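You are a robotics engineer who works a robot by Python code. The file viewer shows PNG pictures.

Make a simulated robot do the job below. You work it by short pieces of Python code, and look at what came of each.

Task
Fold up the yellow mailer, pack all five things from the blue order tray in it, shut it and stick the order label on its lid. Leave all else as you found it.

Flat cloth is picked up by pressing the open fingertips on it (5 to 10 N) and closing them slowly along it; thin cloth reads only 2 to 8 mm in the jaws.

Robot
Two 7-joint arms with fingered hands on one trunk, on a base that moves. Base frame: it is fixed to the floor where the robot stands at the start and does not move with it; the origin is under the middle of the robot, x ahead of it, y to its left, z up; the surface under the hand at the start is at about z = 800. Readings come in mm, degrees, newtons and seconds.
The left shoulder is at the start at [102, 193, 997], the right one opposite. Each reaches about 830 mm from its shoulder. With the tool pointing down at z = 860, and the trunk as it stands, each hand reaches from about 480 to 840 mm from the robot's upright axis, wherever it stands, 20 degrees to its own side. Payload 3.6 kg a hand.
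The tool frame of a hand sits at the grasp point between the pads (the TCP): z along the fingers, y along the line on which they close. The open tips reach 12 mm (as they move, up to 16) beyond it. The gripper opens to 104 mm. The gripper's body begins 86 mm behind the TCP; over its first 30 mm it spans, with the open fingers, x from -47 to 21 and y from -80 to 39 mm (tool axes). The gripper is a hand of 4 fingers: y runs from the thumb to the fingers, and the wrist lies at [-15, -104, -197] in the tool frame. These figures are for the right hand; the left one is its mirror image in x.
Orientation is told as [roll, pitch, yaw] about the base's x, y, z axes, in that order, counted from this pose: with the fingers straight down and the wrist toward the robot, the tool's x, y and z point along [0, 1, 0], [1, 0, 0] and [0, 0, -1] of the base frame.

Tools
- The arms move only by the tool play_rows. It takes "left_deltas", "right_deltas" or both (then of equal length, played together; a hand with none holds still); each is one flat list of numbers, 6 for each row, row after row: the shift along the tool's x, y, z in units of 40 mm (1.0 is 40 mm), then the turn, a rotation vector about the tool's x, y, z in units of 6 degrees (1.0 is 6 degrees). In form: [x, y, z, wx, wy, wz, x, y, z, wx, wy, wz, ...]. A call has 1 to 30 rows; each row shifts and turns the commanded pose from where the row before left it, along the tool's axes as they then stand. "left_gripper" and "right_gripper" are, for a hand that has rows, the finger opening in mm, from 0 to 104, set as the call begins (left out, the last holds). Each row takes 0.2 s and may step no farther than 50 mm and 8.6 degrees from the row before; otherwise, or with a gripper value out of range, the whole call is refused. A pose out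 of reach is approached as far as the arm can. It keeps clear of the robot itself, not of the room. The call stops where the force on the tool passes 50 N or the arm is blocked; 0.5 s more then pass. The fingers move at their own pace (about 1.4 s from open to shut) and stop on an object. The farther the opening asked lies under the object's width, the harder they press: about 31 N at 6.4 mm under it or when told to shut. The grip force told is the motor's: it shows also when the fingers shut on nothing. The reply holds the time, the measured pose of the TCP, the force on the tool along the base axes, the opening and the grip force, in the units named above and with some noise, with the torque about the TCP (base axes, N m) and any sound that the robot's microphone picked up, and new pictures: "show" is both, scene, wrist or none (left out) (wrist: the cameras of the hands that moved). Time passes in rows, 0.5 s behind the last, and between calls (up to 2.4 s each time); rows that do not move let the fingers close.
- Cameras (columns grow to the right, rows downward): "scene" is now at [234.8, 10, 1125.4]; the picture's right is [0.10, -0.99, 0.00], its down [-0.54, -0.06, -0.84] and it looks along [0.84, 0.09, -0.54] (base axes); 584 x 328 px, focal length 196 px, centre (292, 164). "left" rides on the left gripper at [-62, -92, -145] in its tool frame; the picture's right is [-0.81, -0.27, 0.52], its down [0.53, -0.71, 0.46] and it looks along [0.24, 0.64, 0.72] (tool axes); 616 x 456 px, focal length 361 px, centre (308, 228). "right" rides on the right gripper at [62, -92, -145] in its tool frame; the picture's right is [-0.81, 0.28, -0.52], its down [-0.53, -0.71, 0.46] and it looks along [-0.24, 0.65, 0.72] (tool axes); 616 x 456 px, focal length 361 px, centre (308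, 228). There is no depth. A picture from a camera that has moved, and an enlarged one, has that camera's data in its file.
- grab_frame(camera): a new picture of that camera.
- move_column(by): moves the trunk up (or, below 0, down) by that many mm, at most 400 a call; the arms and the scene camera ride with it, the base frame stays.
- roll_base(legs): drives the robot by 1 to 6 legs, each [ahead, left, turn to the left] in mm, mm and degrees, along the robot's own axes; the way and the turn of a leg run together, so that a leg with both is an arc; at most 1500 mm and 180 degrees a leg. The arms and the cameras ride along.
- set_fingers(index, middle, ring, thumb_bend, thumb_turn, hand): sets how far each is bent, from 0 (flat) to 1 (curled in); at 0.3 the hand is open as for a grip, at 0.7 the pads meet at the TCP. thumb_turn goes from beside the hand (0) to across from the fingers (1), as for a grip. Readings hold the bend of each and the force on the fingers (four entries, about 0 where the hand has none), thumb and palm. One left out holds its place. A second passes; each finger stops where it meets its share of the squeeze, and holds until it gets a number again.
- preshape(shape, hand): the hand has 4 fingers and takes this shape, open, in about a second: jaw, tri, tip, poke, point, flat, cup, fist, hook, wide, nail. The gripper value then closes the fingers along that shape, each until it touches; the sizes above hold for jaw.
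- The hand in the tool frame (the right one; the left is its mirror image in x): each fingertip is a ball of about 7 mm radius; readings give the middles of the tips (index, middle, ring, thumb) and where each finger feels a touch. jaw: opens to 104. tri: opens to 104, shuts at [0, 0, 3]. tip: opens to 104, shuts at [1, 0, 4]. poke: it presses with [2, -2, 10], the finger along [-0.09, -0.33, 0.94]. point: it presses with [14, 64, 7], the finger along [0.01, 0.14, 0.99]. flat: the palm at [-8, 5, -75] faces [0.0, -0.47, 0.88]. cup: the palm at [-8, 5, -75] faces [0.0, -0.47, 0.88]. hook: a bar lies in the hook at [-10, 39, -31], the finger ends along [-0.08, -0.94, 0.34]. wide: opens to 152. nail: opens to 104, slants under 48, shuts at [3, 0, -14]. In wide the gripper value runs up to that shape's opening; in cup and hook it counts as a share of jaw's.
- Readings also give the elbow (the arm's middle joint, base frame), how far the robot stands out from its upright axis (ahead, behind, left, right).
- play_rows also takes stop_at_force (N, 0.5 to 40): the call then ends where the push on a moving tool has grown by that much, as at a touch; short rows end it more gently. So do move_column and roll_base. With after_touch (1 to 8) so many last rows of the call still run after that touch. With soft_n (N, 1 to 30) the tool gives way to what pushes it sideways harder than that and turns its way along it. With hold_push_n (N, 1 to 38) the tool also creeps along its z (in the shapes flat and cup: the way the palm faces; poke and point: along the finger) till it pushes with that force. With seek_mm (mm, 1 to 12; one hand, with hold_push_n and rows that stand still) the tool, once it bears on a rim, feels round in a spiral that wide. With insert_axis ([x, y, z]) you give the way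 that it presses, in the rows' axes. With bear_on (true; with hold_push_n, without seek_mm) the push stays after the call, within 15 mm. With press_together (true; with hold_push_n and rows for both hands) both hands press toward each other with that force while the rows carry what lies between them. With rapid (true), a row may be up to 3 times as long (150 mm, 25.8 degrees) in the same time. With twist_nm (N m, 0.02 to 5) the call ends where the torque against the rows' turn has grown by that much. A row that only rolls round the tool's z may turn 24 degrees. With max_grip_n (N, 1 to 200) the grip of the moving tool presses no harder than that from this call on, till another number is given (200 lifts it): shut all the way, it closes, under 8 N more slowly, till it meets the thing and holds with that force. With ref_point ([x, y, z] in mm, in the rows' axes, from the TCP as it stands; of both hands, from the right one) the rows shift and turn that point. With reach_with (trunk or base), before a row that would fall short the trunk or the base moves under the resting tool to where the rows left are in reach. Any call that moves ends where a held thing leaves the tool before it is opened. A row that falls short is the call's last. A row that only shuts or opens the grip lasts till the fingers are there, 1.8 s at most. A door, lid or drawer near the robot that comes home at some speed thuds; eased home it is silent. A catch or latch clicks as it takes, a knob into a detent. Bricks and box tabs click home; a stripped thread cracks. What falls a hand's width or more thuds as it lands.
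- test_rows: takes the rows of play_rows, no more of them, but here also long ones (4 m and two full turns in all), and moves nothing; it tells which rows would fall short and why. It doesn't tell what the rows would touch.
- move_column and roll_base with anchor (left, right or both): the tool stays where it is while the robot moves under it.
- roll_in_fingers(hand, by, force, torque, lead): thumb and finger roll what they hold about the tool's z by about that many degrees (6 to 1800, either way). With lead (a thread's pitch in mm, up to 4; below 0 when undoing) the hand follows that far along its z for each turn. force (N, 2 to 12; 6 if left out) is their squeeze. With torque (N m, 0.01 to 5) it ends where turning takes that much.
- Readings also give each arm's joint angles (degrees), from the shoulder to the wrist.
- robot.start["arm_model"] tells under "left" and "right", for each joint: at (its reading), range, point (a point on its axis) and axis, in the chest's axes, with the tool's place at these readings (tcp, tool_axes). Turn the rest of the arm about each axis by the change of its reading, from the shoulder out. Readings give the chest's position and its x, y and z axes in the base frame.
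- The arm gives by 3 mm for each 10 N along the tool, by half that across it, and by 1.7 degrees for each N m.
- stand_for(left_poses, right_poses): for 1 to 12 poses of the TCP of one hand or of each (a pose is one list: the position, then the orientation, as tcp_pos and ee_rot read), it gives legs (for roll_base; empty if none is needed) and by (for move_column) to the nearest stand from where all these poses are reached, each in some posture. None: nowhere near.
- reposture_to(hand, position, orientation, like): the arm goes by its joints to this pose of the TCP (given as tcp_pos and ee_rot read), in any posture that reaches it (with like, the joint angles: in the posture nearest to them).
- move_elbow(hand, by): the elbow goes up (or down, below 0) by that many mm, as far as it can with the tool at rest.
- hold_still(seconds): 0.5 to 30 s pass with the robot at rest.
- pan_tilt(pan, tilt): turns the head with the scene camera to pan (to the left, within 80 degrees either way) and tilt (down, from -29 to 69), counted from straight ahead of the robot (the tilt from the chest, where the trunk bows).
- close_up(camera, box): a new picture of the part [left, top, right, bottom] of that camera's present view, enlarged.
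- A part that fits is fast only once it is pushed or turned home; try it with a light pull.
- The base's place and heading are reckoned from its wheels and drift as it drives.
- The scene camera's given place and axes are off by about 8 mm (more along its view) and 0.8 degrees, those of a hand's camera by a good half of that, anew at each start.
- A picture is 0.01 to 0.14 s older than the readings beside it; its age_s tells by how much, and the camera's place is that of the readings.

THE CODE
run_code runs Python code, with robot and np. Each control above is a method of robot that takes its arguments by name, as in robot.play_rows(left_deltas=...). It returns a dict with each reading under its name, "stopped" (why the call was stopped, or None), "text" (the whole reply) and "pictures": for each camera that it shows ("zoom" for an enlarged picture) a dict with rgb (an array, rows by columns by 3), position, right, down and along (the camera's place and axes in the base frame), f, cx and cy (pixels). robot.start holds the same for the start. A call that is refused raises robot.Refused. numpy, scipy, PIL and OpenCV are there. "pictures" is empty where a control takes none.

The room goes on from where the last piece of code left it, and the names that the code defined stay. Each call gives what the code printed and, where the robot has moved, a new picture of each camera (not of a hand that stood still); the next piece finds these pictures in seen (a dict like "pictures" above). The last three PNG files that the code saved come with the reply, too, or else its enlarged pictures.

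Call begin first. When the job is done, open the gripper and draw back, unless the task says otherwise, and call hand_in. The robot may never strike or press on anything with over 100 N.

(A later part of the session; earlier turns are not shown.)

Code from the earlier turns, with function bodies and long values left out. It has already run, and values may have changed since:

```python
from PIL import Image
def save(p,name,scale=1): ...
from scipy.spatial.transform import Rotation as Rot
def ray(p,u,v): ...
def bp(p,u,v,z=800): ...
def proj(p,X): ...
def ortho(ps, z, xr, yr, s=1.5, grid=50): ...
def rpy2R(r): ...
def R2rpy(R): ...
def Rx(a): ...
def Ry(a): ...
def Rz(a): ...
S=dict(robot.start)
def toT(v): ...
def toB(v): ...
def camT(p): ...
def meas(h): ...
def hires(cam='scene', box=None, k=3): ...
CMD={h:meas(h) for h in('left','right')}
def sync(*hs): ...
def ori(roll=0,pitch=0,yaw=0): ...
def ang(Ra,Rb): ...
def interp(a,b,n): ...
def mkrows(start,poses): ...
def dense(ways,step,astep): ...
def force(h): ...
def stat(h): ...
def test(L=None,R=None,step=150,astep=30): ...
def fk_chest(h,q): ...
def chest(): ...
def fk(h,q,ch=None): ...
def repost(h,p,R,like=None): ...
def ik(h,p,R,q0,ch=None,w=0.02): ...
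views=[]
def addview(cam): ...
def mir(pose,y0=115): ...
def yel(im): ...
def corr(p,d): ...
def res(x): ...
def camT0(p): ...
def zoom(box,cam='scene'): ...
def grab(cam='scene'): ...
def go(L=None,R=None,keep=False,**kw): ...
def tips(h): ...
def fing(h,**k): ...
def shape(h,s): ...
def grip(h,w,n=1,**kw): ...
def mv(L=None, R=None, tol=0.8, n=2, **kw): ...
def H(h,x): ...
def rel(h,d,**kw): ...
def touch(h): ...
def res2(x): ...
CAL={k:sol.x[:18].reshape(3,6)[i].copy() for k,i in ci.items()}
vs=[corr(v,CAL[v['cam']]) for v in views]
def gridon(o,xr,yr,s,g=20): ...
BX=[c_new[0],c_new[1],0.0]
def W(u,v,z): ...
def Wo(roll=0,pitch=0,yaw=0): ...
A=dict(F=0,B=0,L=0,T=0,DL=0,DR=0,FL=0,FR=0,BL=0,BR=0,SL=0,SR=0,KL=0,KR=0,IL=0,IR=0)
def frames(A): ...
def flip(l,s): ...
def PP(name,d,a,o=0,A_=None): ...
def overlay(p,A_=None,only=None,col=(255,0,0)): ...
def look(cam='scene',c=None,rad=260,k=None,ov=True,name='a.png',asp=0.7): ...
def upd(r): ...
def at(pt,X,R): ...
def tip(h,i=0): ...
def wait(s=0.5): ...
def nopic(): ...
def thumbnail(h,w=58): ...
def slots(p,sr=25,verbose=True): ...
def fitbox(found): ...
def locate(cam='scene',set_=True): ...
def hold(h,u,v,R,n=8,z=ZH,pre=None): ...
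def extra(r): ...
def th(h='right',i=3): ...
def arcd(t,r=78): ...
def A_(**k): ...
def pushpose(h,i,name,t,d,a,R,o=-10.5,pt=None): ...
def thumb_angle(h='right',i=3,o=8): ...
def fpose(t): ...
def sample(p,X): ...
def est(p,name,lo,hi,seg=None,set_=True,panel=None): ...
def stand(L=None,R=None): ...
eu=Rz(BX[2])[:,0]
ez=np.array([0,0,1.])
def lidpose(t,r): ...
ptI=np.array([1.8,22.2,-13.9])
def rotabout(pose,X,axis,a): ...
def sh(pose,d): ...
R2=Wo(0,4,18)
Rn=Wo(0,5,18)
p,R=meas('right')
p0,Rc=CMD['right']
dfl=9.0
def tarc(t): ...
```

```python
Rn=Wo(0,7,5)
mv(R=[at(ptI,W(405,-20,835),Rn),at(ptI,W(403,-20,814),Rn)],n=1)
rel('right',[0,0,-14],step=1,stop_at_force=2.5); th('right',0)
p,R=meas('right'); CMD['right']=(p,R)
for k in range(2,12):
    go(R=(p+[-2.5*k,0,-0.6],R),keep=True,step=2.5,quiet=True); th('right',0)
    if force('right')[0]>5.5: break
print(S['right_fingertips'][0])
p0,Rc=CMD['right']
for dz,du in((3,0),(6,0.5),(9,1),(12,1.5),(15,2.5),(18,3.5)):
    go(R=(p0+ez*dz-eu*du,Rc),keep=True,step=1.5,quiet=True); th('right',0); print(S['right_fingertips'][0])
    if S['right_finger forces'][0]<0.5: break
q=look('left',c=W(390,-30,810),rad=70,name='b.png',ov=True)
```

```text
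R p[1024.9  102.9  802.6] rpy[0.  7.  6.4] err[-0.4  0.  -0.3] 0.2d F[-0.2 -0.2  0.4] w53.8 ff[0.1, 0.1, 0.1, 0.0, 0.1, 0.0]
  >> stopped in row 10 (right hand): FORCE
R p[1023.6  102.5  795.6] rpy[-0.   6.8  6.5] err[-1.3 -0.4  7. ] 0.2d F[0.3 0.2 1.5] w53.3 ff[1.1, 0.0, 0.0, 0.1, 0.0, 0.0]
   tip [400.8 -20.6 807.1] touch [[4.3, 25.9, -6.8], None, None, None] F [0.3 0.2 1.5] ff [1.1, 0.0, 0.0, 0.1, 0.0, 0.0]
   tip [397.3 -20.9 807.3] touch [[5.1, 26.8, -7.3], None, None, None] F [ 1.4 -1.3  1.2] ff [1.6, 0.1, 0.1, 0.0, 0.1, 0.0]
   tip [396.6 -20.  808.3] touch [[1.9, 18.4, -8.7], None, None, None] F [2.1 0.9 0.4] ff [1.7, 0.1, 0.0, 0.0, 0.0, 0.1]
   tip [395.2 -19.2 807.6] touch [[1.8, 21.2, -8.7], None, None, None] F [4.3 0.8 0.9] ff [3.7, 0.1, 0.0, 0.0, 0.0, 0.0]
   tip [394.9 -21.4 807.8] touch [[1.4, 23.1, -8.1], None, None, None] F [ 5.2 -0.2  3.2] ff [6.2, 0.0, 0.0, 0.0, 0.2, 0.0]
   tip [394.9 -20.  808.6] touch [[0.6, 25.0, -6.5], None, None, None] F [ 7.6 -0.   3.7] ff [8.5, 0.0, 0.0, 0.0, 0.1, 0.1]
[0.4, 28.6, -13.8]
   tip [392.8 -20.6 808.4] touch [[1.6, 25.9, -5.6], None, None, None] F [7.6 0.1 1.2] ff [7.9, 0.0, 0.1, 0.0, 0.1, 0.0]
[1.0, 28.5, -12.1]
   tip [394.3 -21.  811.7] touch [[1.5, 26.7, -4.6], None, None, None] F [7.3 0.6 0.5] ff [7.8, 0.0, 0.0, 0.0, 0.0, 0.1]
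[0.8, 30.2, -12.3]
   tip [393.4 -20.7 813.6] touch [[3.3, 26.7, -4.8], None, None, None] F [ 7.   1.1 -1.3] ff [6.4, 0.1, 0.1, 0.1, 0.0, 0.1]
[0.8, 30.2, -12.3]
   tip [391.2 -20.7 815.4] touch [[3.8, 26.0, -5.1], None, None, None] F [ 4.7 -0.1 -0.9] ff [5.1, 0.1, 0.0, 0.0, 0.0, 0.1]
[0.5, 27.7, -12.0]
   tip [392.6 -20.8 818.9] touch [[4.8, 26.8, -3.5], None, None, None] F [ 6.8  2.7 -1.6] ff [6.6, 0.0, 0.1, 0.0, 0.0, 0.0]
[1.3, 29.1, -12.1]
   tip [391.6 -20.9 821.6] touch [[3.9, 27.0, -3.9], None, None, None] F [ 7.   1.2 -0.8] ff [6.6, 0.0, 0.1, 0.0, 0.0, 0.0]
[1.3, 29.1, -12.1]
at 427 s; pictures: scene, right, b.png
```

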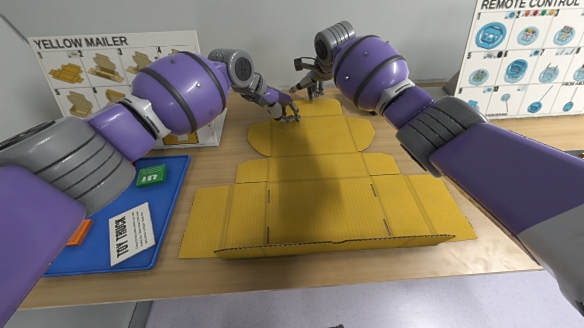

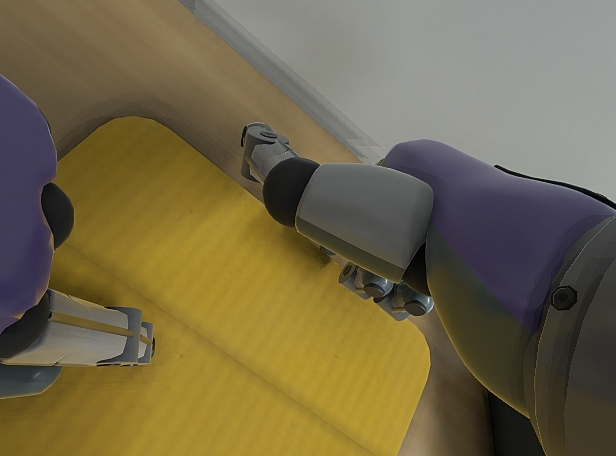

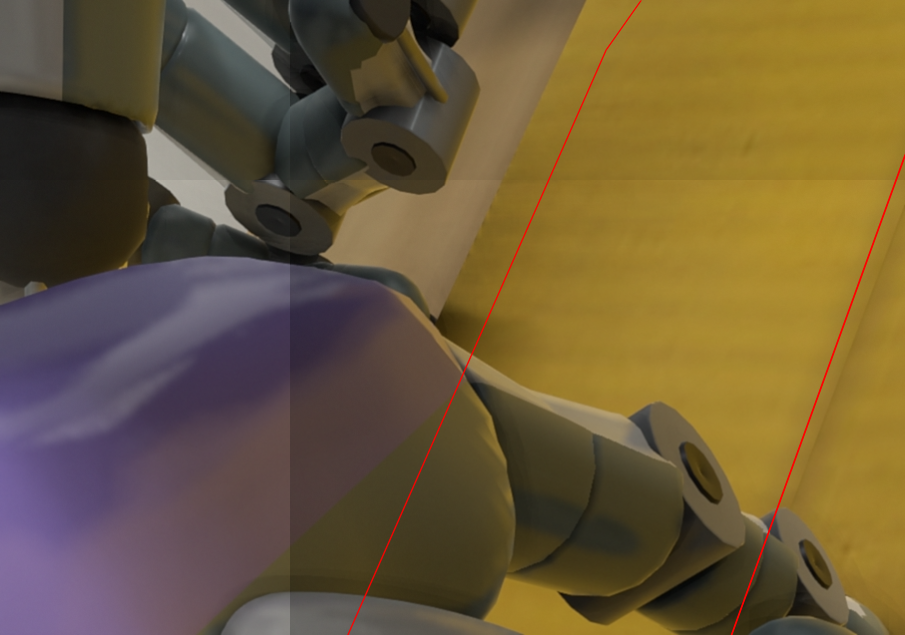

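```python
p0,Rc=CMD['right']
for dz,du in((1.5,3),(4,5),(6.5,7),(9,9),(11.5,11),(14,13),(17,15.5),(20,18)):
    go(R=(p0+ez*dz-eu*du,Rc),keep=True,step=2,quiet=True); th('right',0); print(S['right_fingertips'][0],force('left'))
    if S['right_finger forces'][0]<0.5 or force('right')[0]>13: break
q=look('left',c=W(380,-50,810),rad=80,name='b.png',ov=True)
```

```text
tip [390.9 -21.7 821.5] touch [[3.7, 28.4, -3.3], None, None, None] F [ 8.4  0.6 -1.6] ff [8.3, 0.1, 0.0, 0.0, 0.0, 0.1]
[1.1, 31.3, -10.8] [-3.5 -0.9 18.3]
   tip [388.8 -22.3 826.6] touch [[4.2, 30.1, -3.2], None, None, None] F [ 8.9  0.1 -0.6] ff [8.9, 0.0, 0.0, 0.1, 0.0, 0.0]
[0.2, 31.2, -10.9] [-4.5  1.5 19.6]
   tip [374.6 -20.4 831.5] touch None F [-0.3  0.  -0.2] ff [0.1, 0.1, 0.0, 0.1, 0.0, 0.1]
[1.7, 21.6, -14.6] [-3.9  0.4 17. ]
at 430 s; pictures: scene, right, left, b.png
```

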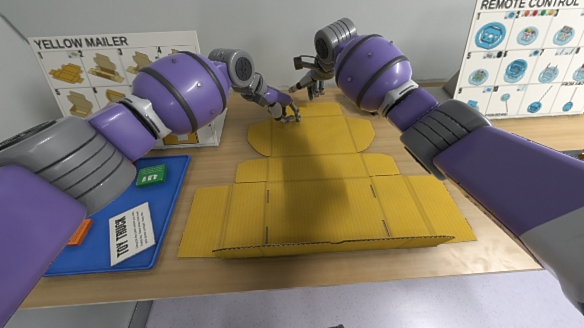

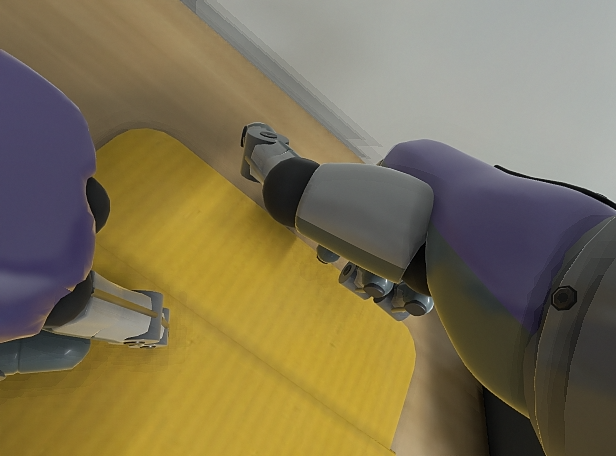

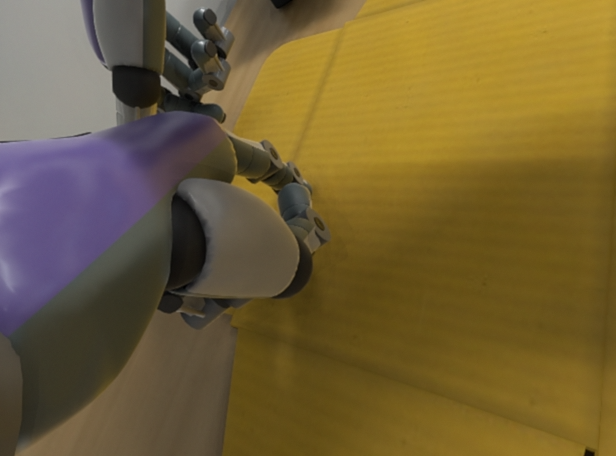

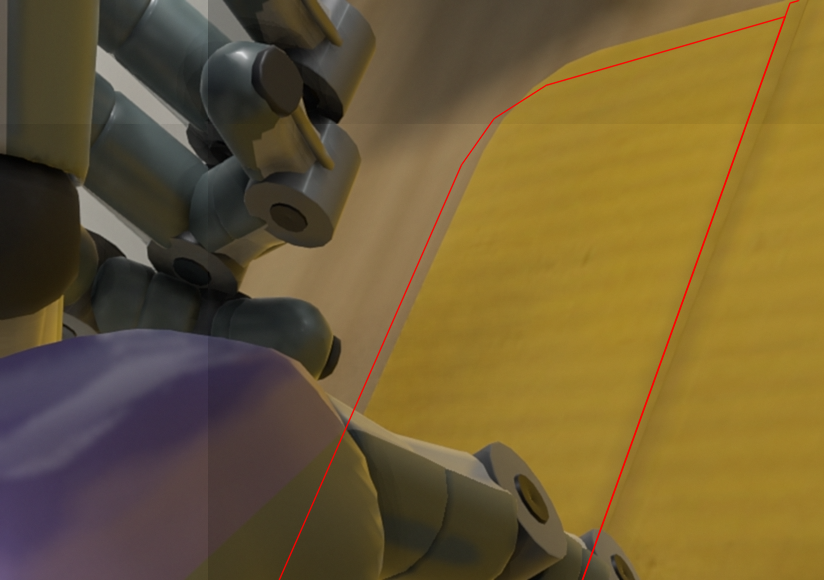

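```python
rel('right',[0,0,30],quiet=True); rel('left',[0,0,40],quiet=True)
mv(L=([760,300,950],ori(0,8,-45)),R=([800,-20,980],ori(0,0,10)),n=0)
q=look('scene',c=W(0,0,800),rad=200,ov=False); f=[x for x in slots(q,sr=25) if x[0][0]>0]; BX[:]=fitbox(f); print(BX)
v15=corr(views[15],CAL['scene'])
Rold=Rz(-1.5)
def old2new(p):
    q=dict(p)
    for k in('position','right','down','along'): q[k]=Rold@p[k]
    return q
VS=[old2new(v) for v in vs]
o=ortho(VS[13],800,(480,1160),(-520,260),1.6); Image.fromarray(o).save('a.png')
save(VS[7],'b.png')
save(VS[9],'c.png')
```

```text
!! short ['left']
  !! short ['left']
L p[755.9 302.3 950.9] rpy[ -0.1   8.1 -45.1] err[-4.1  2.3  0.9] 0.2d F[ 0.4 -0.7 -0.2] w95.8 ff[0.0, 0.0, 0.2, 0.1, 0.0, 0.1]
R p[797.  -20.4 981.1] rpy[ 0.  -0.1  9.9] err[-3.  -0.4  1.1] 0.1d F[-0.1 -0.1  0.1] w53.7 ff[0.1, 0.0, 0.0, 0.0, 0.0, 0.0]
1 1 0.95 [0.5 3.2]
1 -1 0.94 [-6.2  1.5]
-1 1 0.8 [4.8 5.7]
-1 -1 0.75 [-1.8  3.8]
[np.float64(642.4089687421841), np.float64(120.03459029538145), np.float64(-0.07156523486986434)]
at 434 s; pictures: scene, right, left, a.png, b.png, c.png
```

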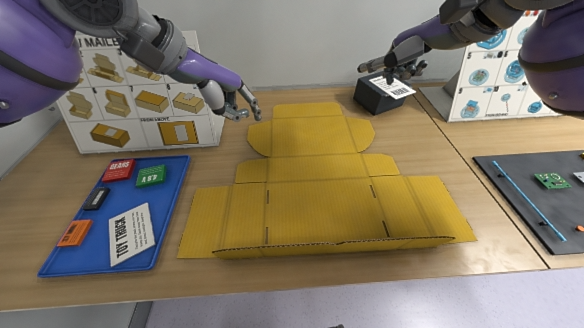

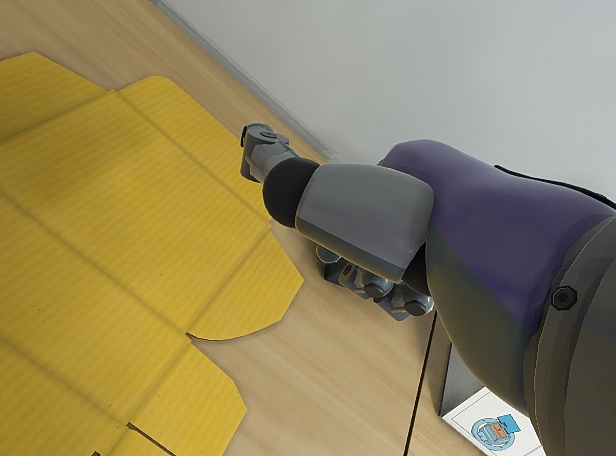

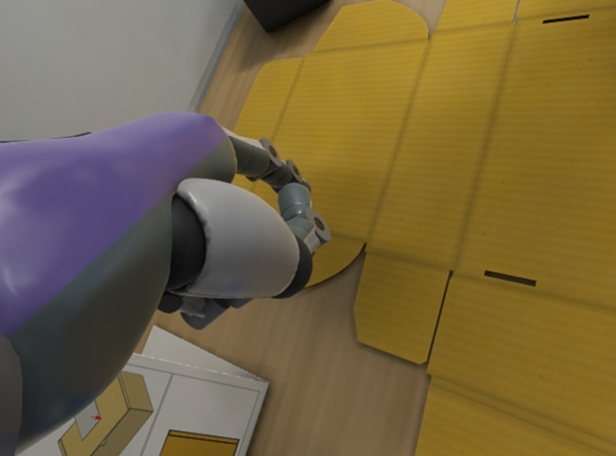

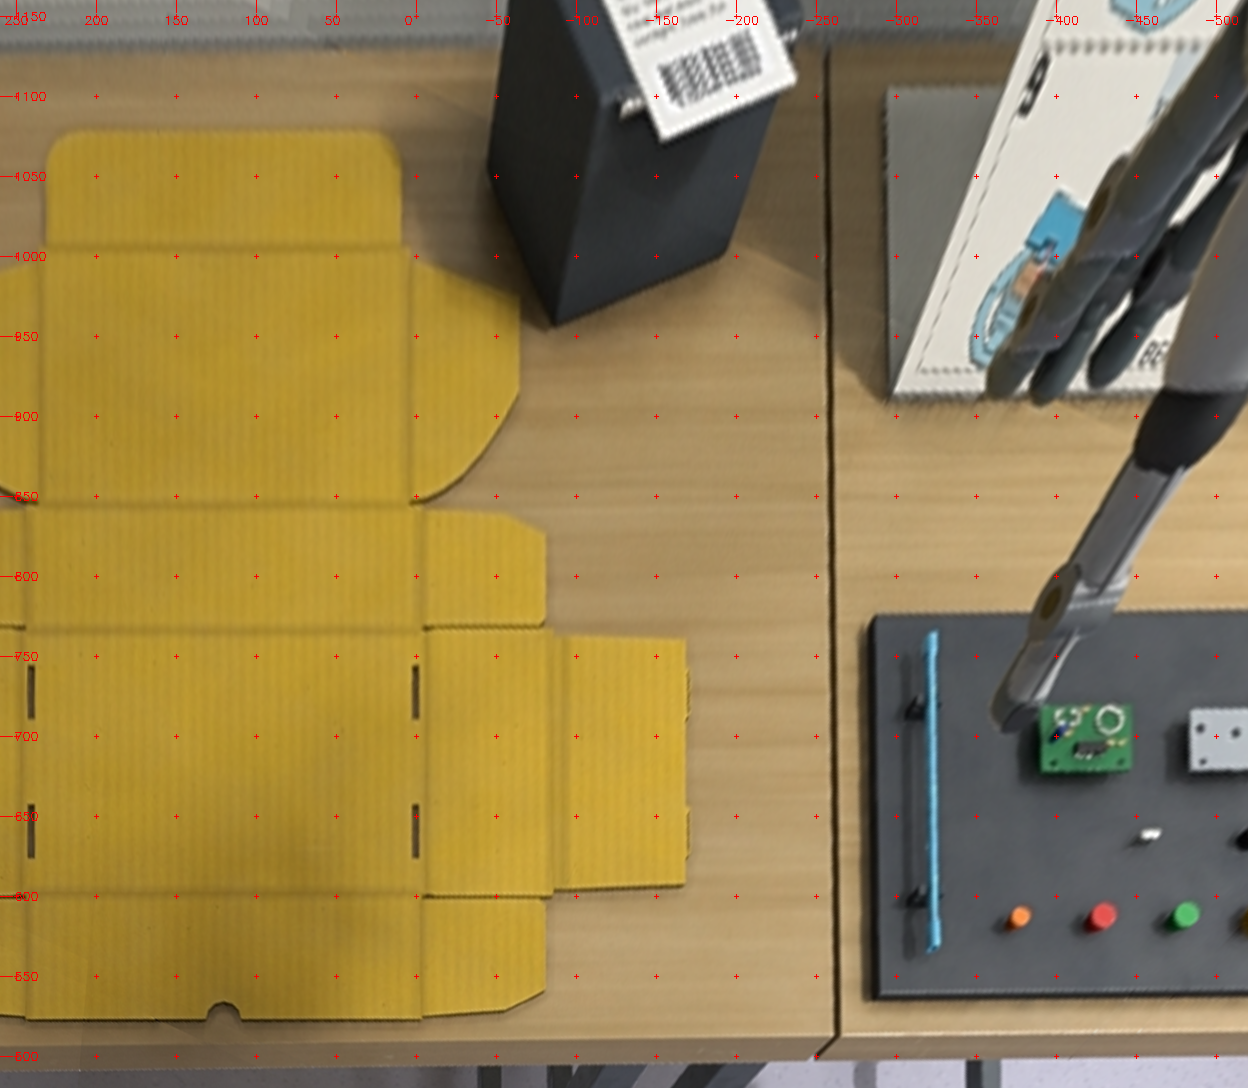

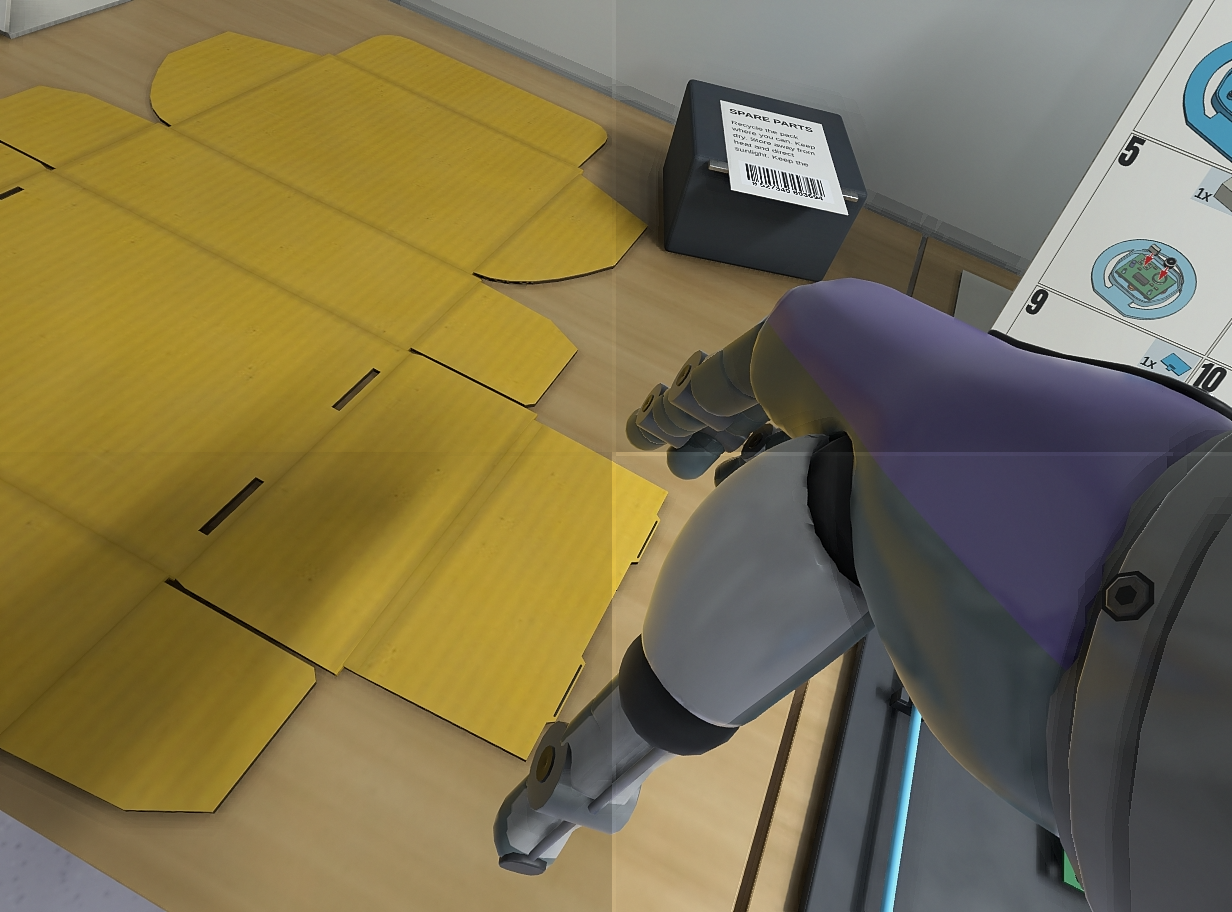

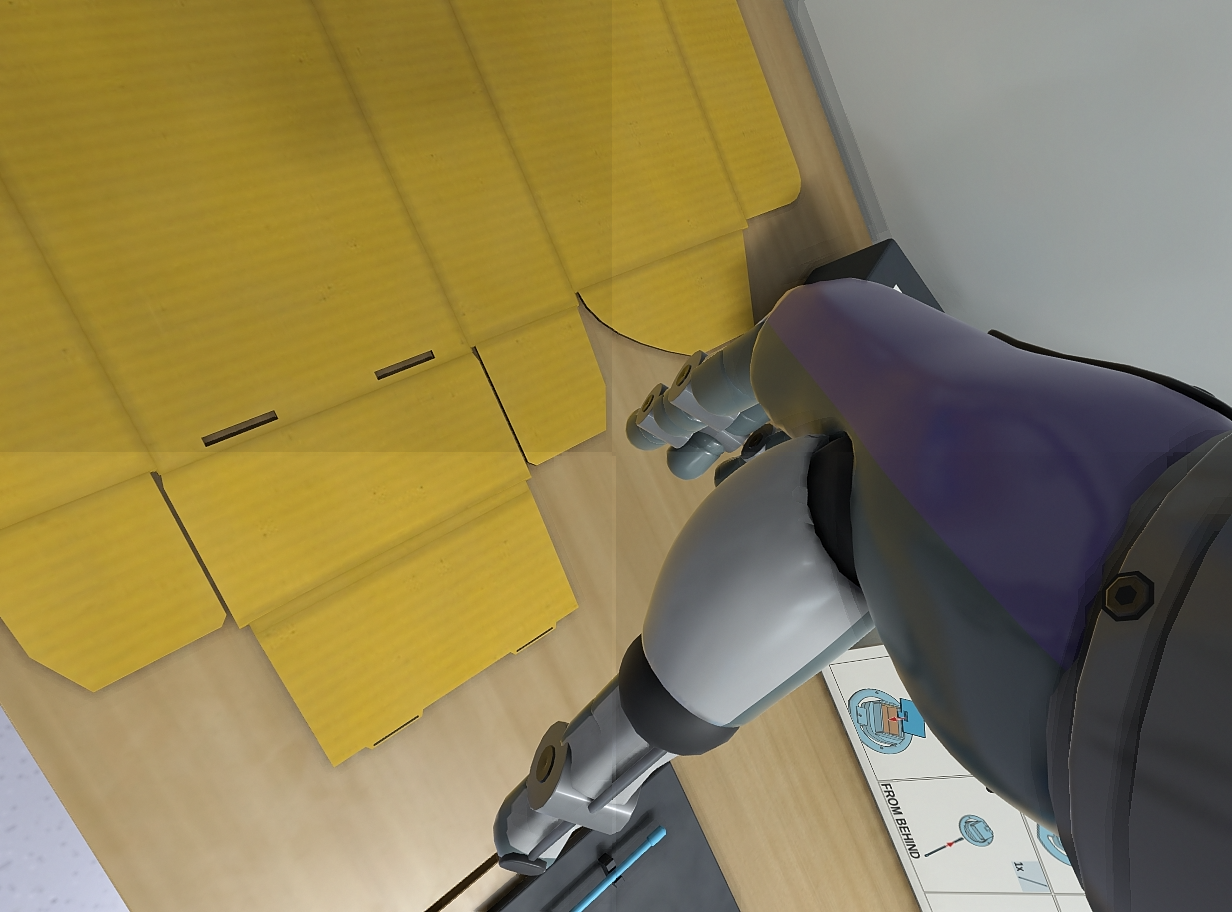

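```python
thumbnail('right',58)
ptT=tip('right',3)
hold('left',252,30,Wo(0,5,-50),n=14,pre=W(200,40,880))
Rn=Wo(0,-27,70)
print(test(R=[at(ptT,W(245,-196,900),Rn),at(ptT,W(245,-196,808),Rn)]))
mv(R=[at(ptT,W(200,-196,920),Rn),at(ptT,W(245,-196,850),Rn),at(ptT,W(246,-196,818),Rn)],n=1)
print(S['right_joint angles'])
q=look(rad=260,name='a.png',c=W(240,-150,840))
```

```text
[[3.1, -15.5, -40.6], [-9.2, -3.9, -46.8], [-24.8, -7.5, -55.0], [-0.4, -37.3, -7.2]] [0.91, 0.93, 0.95, 0.38, 1.0]
L p[863.5 207.5 828.4] rpy[  0.2   4.9 -50.1] err[-1.3  0.8 -1.4] 0.2d F[ 0.  -0.6 -0.3] w95.8 ff[0.0, 0.0, 0.1, 0.1, 0.1, 0.1]
  >> stopped in row 10 (left hand): FORCE
L p[866.3 207.7 812.2] rpy[  0.    3.3 -50.2] err[ 1.9 -1.1 -1.5] 1.5d F[-2.5  2.7 14.5] w96.1 ff[14.1, 0.0, 0.0, 0.0, 0.0, 0.0]
[894.7 151.2 808.3]
every row is in reach
right fingertips at the last pose, as now bent (base frame): [[845.0, -255.0, 862.0], [861.0, -256.0, 859.0], [871.0, -270.0, 865.0], [847.0, -261.0, 809.0]]
R p[901.9 -44.  828.9] rpy[ -0.3 -27.3  69.7] err[ 1.6 -2.2  0.4] 0.5d F[ 0.5  0.1 -0.4] w38.4 ff[0.0, 0.2, 0.0, 0.1, 0.0, 0.0]
[64.5, 43.2, -5.6, 64.9, 100.6, -78.9, -73.7]
at 450 s; pictures: scene, right, left, a.png
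```

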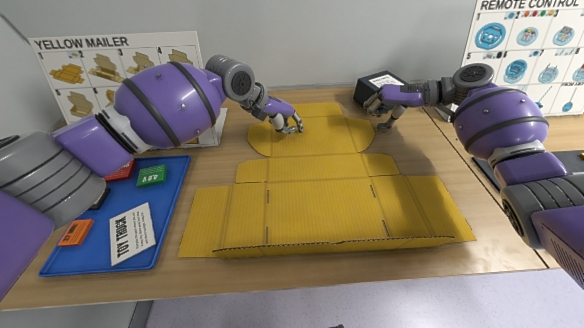

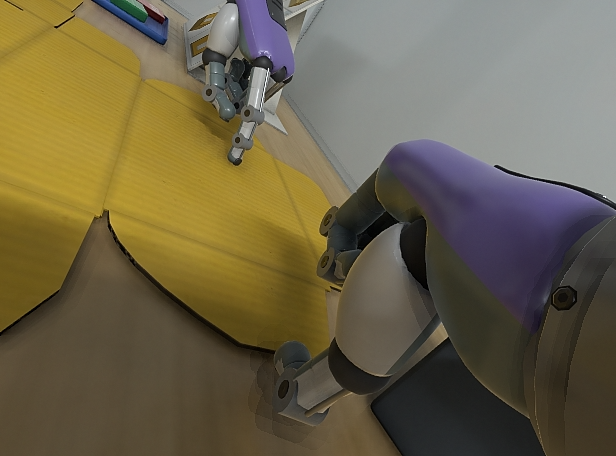

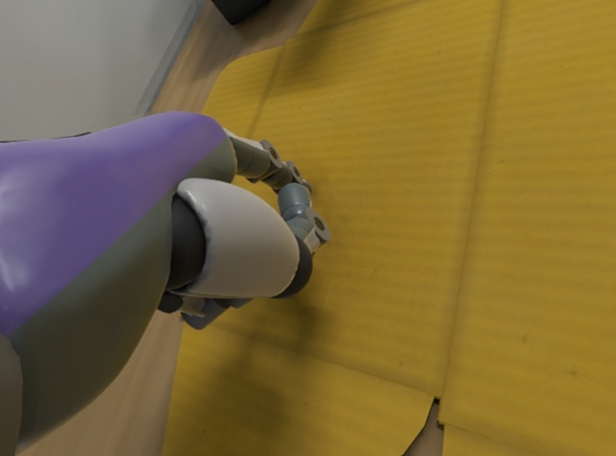

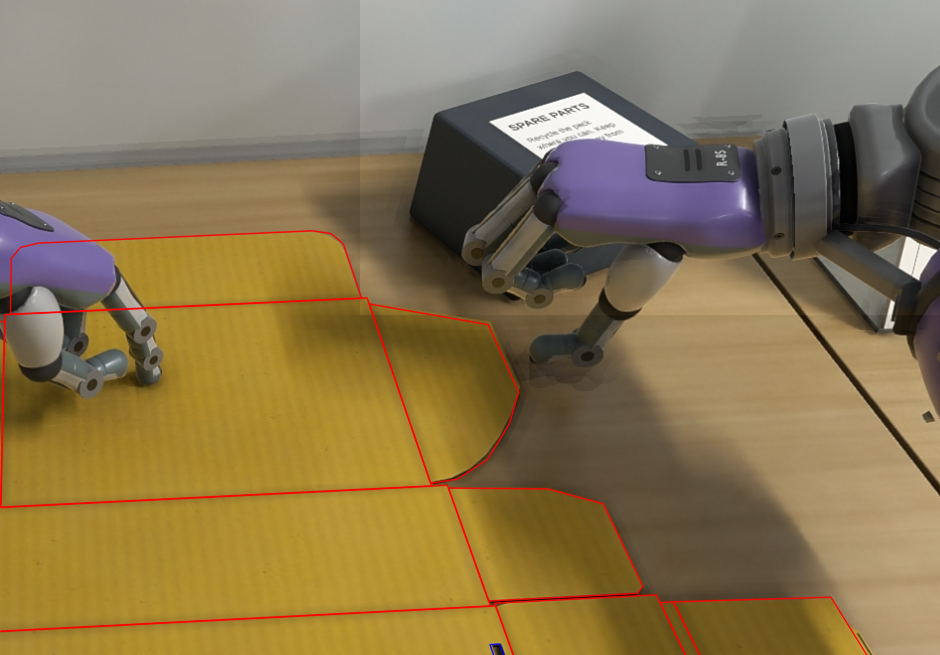

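```python
def nailin(h,X,R,dirv,fmax=5.5,i=3,kmax=12,press=0.6):
    pt_=tip(h,i)
    mv(**H(h,at(pt_,X,R)),n=1)
    rel(h,[0,0,-16],step=1,stop_at_force=2.5); th(h,i)
    p,R_=meas(h); CMD[h]=(p,R_)
    for k in range(2,kmax):
        go(**H(h,(p+dirv*2.5*k-ez*press,R_)),keep=True,step=2.5,quiet=True); th(h,i)
        if -force(h)@dirv>fmax: break
eu=Rz(BX[2])[:,0]; ev=Rz(BX[2])[:,1]
nailin('right',W(246,-195,815),Wo(-5,-26,80),ev)
p0,Rc=CMD['right']
for dz,du in((4,0),(8,0.3),(13,1.0)):
    go(R=(p0+ez*dz+ev*du,Rc),keep=True,step=2,quiet=True); th()
    if S['right_finger forces'][4]<0.5: break
q=look('right',c=tips('right')[3],rad=60,name='b.png',ov=False)
```

```text
R p[894.4 -39.8 825.8] rpy[ -5.2 -25.7  80.1] err[-0.4 -0.6  0.9] 0.4d F[-1.1 -0.2  0.5] w38.4 ff[0.1, 0.0, 0.1, 0.1, 0.1, 0.0]
  >> stopped in row 10 (right hand): FORCE
R p[893.2 -40.8 817.7] rpy[ -4.6 -25.8  80. ] err[-1.2 -1.   7.9] 0.6d F[-0.1  0.2  0.5] w38.1 ff[0.0, 0.0, 0.1, 0.1, 1.0, 0.0]
   tip [ 244.2 -195.7  808.3] touch [None, None, None, [0.9, -39.6, 0.8]] F [-0.1  0.2  0.5] ff [0.0, 0.0, 0.1, 0.1, 1.0, 0.0]
   tip [ 244.9 -193.6  808. ] touch [None, None, None, [-0.2, -39.7, -0.3]] F [-0.1  0.7  0.8] ff [0.1, 0.0, 0.0, 0.0, 0.6, 0.1]
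   tip [ 245.4 -189.1  806.6] touch [None, None, None, [0.3, -37.5, -0.7]] F [-0.2 -0.4 -0.6] ff [0.1, 0.0, 0.0, 0.1, 0.7, 0.0]
   tip [ 245.6 -189.9  807.8] touch [None, None, None, [2.9, -35.8, 0.1]] F [-0.4 -1.9 -0.2] ff [0.0, 0.1, 0.0, 0.0, 2.8, 0.0]
   tip [ 245.2 -188.   807.4] touch [None, None, None, [2.6, -37.1, 0.9]] F [ 0.  -4.4  0.7] ff [0.0, 0.0, 0.0, 0.0, 4.7, 0.1]
   tip [ 245.1 -188.2  808.7] touch [None, None, None, [2.5, -38.4, 0.8]] F [-1.7 -7.9  1.7] ff [0.0, 0.1, 0.0, 0.0, 7.7, 0.0]
   tip [ 244.7 -186.   810.5] touch [None, None, None, [3.1, -39.7, 2.3]] F [ 0.2 -6.9 -0.7] ff [0.0, 0.0, 0.0, 0.0, 7.4, 0.0]
   tip [ 245.5 -184.9  812.3] touch [None, None, None, [4.1, -40.5, 1.8]] F [ 0.1 -7.1 -0.4] ff [0.0, 0.0, 0.0, 0.1, 7.8, 0.0]
   tip [ 246.1 -186.2  820.2] touch [None, None, None, [3.7, -40.6, 1.8]] F [-0.7 -6.6 -0.7] ff [0.0, 0.1, 0.1, 0.0, 7.2, 0.0]
at 460 s; pictures: scene, right, b.png
```

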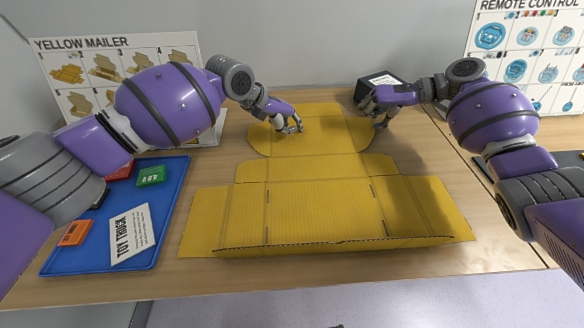

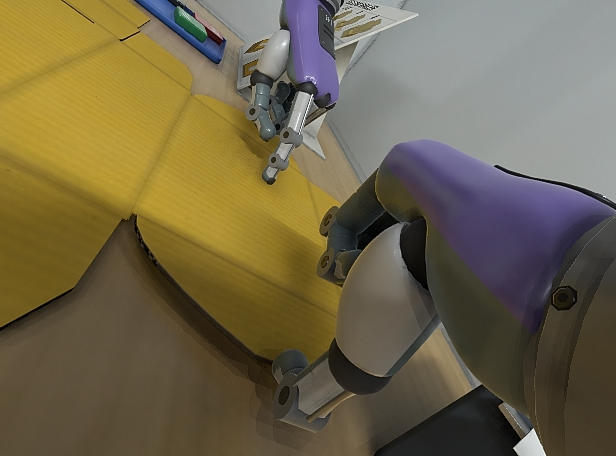

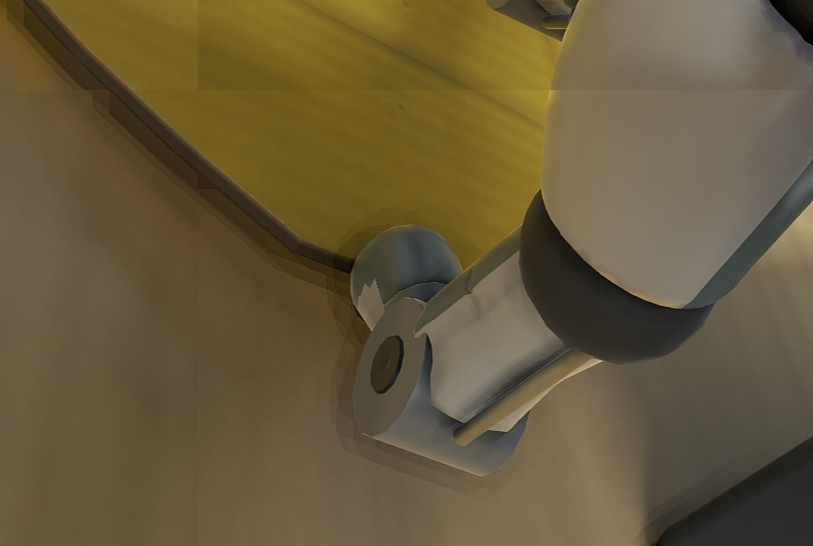

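```python
p1,Rc=CMD['right']
t0=10; rr_=68-4.0
def darc(t,ex):
    f=lambda t,r: -ev*r*np.cos(np.radians(t))+ez*r*np.sin(np.radians(t))
    return (p1-f(t0,rr_)+f(t,rr_-ex),Rc)
go(R=[darc(10,1.8)]+[darc(t,2.2) for t in(14,19,24,30,36,42)],keep=True,quiet=True); th()
q=look('right',c=tips('right')[3],rad=90,name='b.png',ov=True)
```

```text
tip [ 245.3 -169.7  852.8] touch [None, None, None, [4.8, -40.0, 1.8]] F [ -0.7 -10.3   6.5] ff [0.1, 0.0, 0.1, 0.1, 11.9, 0.0]
at 462 s; pictures: scene, right, left, b.png
```

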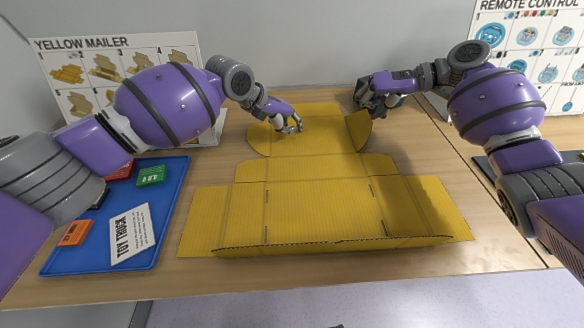

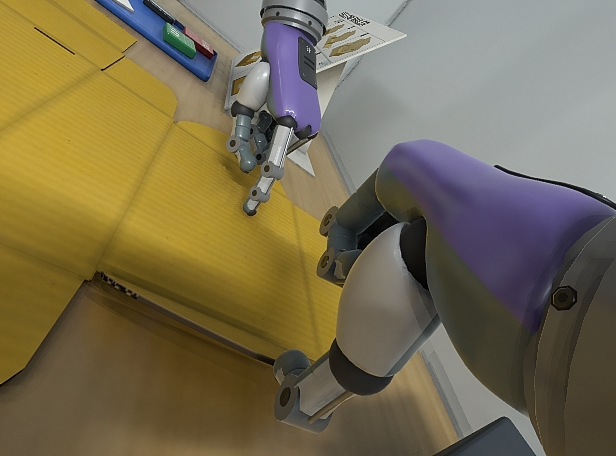

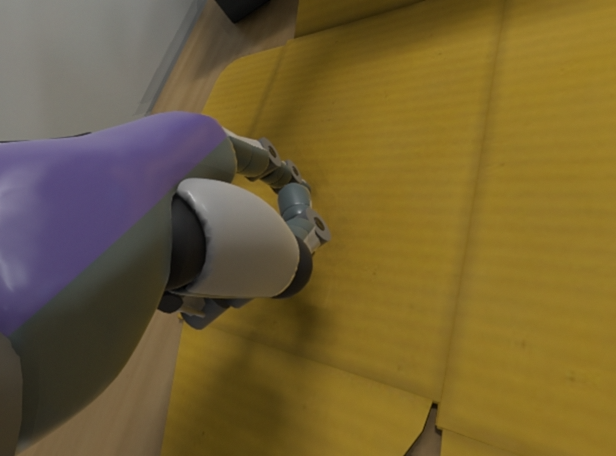

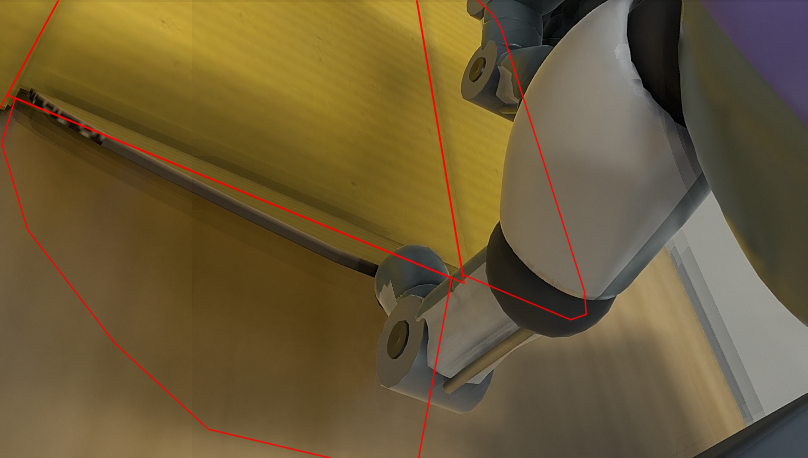

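```python
go(R=[darc(38,0),darc(32,-3),darc(26,-6),darc(22,-18)],keep=True,quiet=True); th()
rel('left',[0,0,40],quiet=True)
hold('left',50,20,Wo(0,8,-50),n=16,pre=W(120,30,860))
A['DR']=20
q=look('right',c=W(240,-150,815),rad=110,name='b.png',ov=True)
q=look(rad=300,name='a.png',c=W(150,-50,840))
```

```text
tip [ 244.9 -192.2  839.5] touch None F [-0.4  0.3  0.3] ff [0.0, 0.0, 0.1, 0.0, 0.0, 0.1]
  !! short ['left']
L p[663.1 196.2 834. ] rpy[  0.3   8.  -49.9] err[-0.3 -0.6  1.1] 0.3d F[ 0.9 -0.2 -0.2] w0.1 ff[0.1, 0.0, 0.0, 0.1, 0.1, 0.0]
  >> stopped in row 9 (left hand): FORCE
L p[665.9 194.3 815.1] rpy[ -0.1   6.4 -50.2] err[ 0.2 -0.1 -3. ] 1.8d F[-2.   2.7 13.3] w96.1 ff[14.1, 0.0, 0.0, 0.0, 0.1, 0.0]
[695.3 137.8 809.1]
at 471 s; pictures: scene, right, left, b.png, a.png
```

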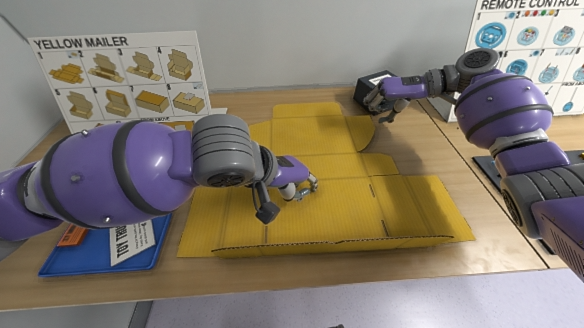

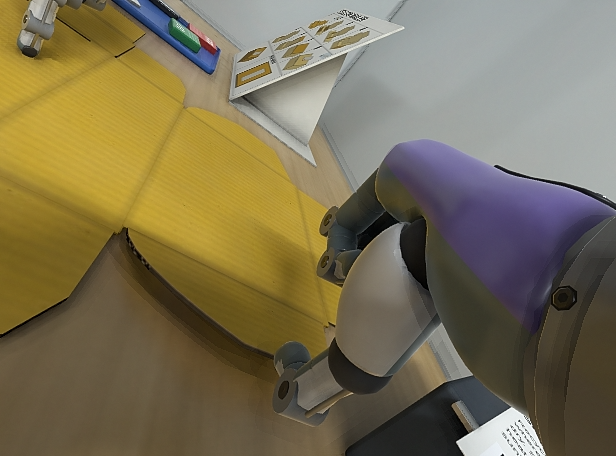

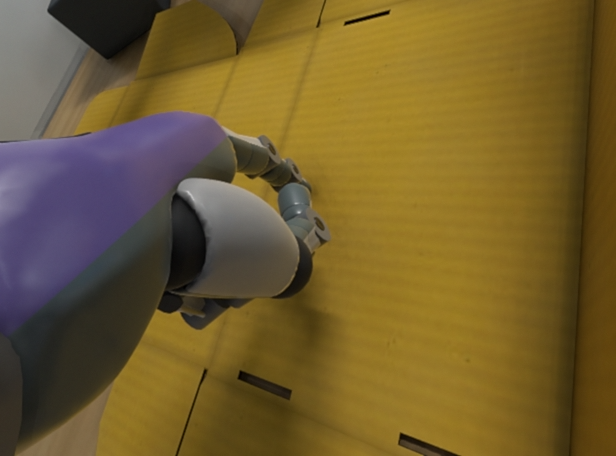

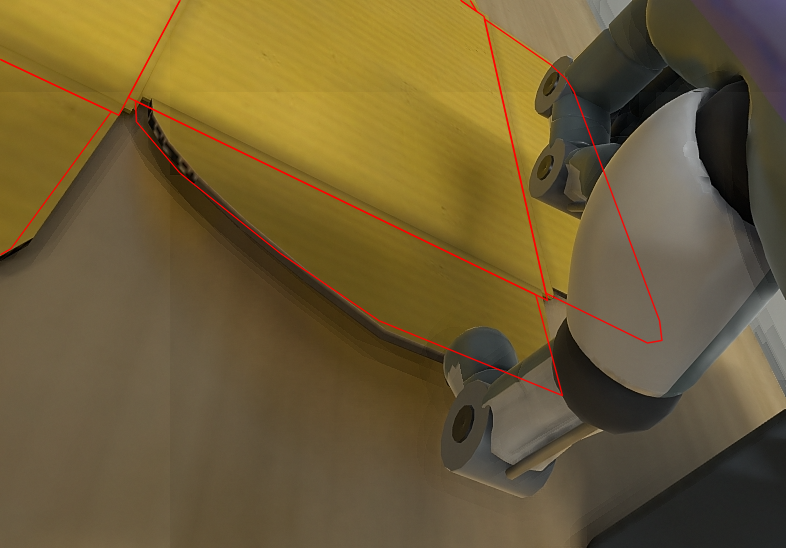

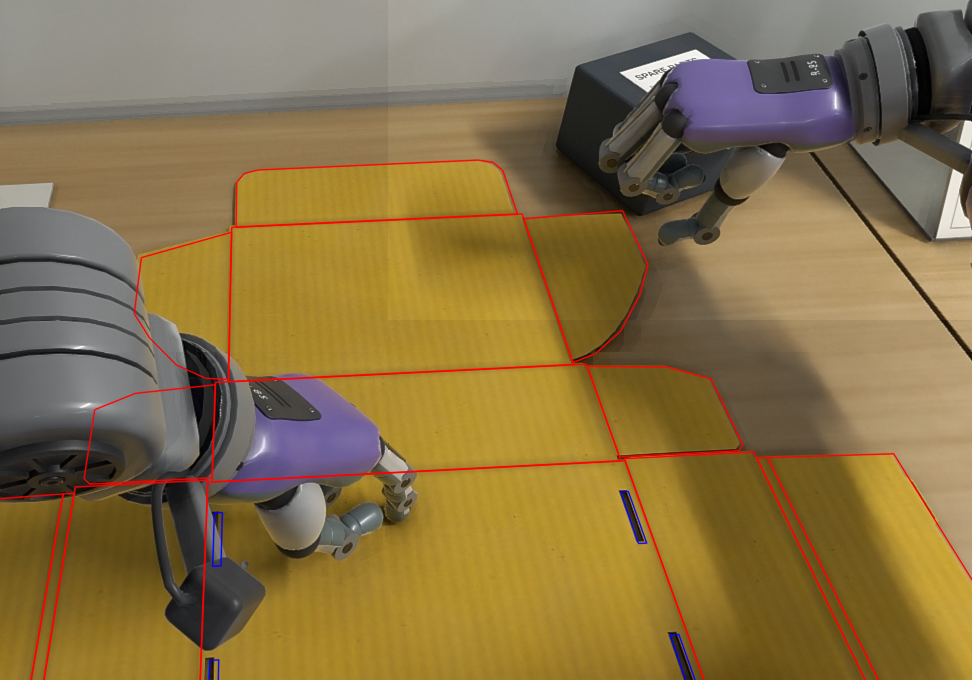

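```python
Rn=Wo(-5,-24,80)
mv(R=[at(ptT,W(255,-200,830),Rn),at(ptT,W(258,-198,810),Rn)],n=1)
go(R=at(ptT,W(258,-154,810),Rn),step=5,quiet=True); th()
HB=W(82,0,801.5)
def bpose(t,rel_=0.7,vin=0):
    Q=Rot.from_rotvec(ev*np.radians(-t)).as_matrix()
    X=HB+Q@(W(258,-154+vin,810)-HB)
    return at(ptT,X,Rot.from_rotvec(ev*np.radians(-t*rel_)).as_matrix()@Rn)
print(test(R=[bpose(t) for t in range(10,141,10)]))
sync('right')
for t0,t1 in((2,12),(15,30),(34,50)):
    go(R=[bpose(t,vin=min(4,t/4)) for t in np.arange(t0,t1+.1,2 if t0==2 else 3 if t0==15 else 4)],keep=True,quiet=True); print(t1,end=''); th(); print('    L',force('left'))
    if S['right_finger forces'][4]<0.3: break
A['B']=42;A['L']=10;A['DR']=28
q=look(rad=300,name='a.png',c=W(150,-50,880))
```

```text
R p[905.5 -39.9 817.7] rpy[ -5.1 -23.8  79.5] err[-1.4  2.  -0.9] 0.5d F[ 0.6 -0.3  0.4] w38.4 ff[0.0, 0.0, 0.0, 0.0, 0.0, 0.0]
   tip [ 259.6 -157.5  810.4] touch [None, None, None, [-1.8, -45.1, -29.6]] F [ 0.3 -4.5  1.8] ff [0.1, 0.1, 0.1, 0.0, 5.1, 0.0]
right hand would fall short: row 14 (row 14: the arm would meet the robot's body; short by 18.0 mm and 4.0 degrees; another posture of the arm reaches the last pose; with reach_with the robot looks for a place from which the rows are in reach)
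right fingertips at the last pose, as now bent (base frame): [[515.0, -140.0, 893.0], [516.0, -136.0, 909.0], [505.0, -143.0, 922.0], [563.0, -160.0, 909.0]]
12   tip [ 252.  -151.   845.3] touch [None, None, None, [1.0, -31.8, -9.8]] F [ 1.1 -1.1 -0.9] ff [0.1, 0.0, 0.0, 0.0, 2.3, 0.0]
    L [-0.3  2.4 14.5]
30   tip [ 230.7 -151.   894.1] touch [None, None, None, [1.7, -33.6, -10.2]] F [-0.2 -2.  -2.4] ff [0.0, 0.1, 0.1, 0.1, 2.3, 0.0]
    L [-1.1  2.  16.8]
50   tip [ 190.  -148.8  939.2] touch [None, None, None, [0.7, -31.5, -9.2]] F [ 1.  -1.2 -1.6] ff [0.1, 0.0, 0.1, 0.0, 2.0, 0.0]
    L [-1.8  0.4 15. ]
at 479 s; pictures: scene, right, a.png
```

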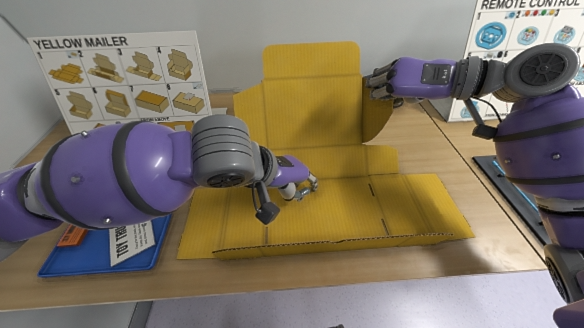

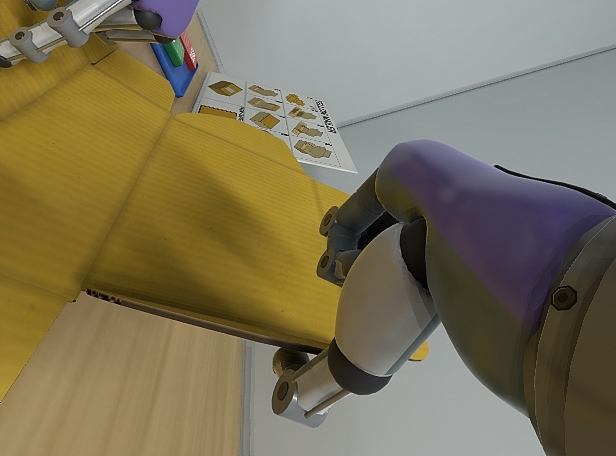

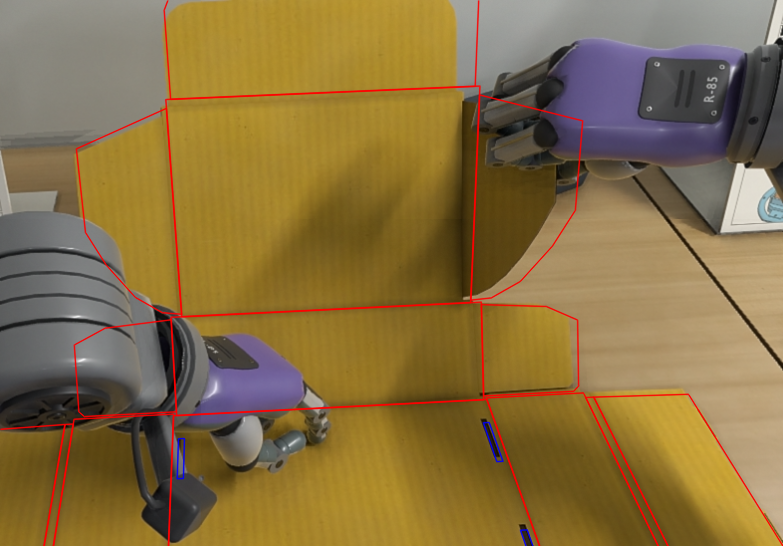

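```python
for t0,t1 in((54,70),(74,90)):
    go(R=[bpose(t,vin=4) for t in np.arange(t0,t1+.1,4)],keep=True,quiet=True); print(t1,end=''); th(); print('    L',force('left'))
    if S['right_finger forces'][4]<0.3: break
A['B']=84;A['L']=10;A['DR']=45
q=look(rad=300,name='b.png',c=W(80,-50,900))
for t in(82,74,66,58,50,42):
    go(R=[bpose(t+4,vin=4),bpose(t,vin=4)],keep=True,quiet=True); print(t,end=''); th()
    if S['right_finger forces'][4]<0.2: break
A['B']=t;A['L']=0;A['DR']=35
q=look(rad=300,name='a.png',c=W(80,-50,900))
```

```text
70   tip [ 135.7 -148.3  968.5] touch [None, None, None, [1.6, -31.4, -8.9]] F [ 1.1 -1.2  0.1] ff [0.0, 0.0, 0.1, 0.0, 2.0, 0.0]
    L [-1.8  1.8 16.1]
90   tip [  74.5 -145.7  978.9] touch [None, None, None, [2.4, -31.9, -9.0]] F [ 2.3 -1.  -0.5] ff [0.1, 0.0, 0.0, 0.1, 1.6, 0.0]
    L [-1.4  1.4 16.7]
82   tip [ 101.  -147.1  977.4] touch [None, None, None, [0.8, -31.3, -8.2]] F [ 1.4 -1.  -1.2] ff [0.1, 0.0, 0.0, 0.1, 1.8, 0.1]
74   tip [ 121.7 -148.6  974.5] touch [None, None, None, [0.8, -32.1, -8.6]] F [ 1.3 -1.7  0.2] ff [0.0, 0.1, 0.1, 0.0, 1.6, 0.0]
66   tip [ 146.9 -149.1  967.4] touch [None, None, None, [1.5, -30.8, -9.2]] F [ 0.6 -0.5 -0.2] ff [0.0, 0.0, 0.0, 0.0, 1.1, 0.0]
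58   tip [ 166.6 -146.1  955.9] touch [None, None, None, [1.3, -32.7, -9.0]] F [ 1.  -1.6 -0.5] ff [0.0, 0.0, 0.0, 0.1, 1.6, 0.1]
50   tip [ 188.7 -146.5  938.9] touch [None, None, None, [1.1, -32.2, -9.6]] F [-0.4 -0.8 -0.8] ff [0.1, 0.1, 0.1, 0.1, 0.7, 0.0]
42   tip [ 206.7 -147.   924.1] touch [None, None, None, [-0.6, -40.7, -33.9]] F [ 0.8 -0.9  0.3] ff [0.0, 0.0, 0.0, 0.0, 0.6, 0.1]
at 488 s; pictures: scene, right, left, b.png, a.png
```

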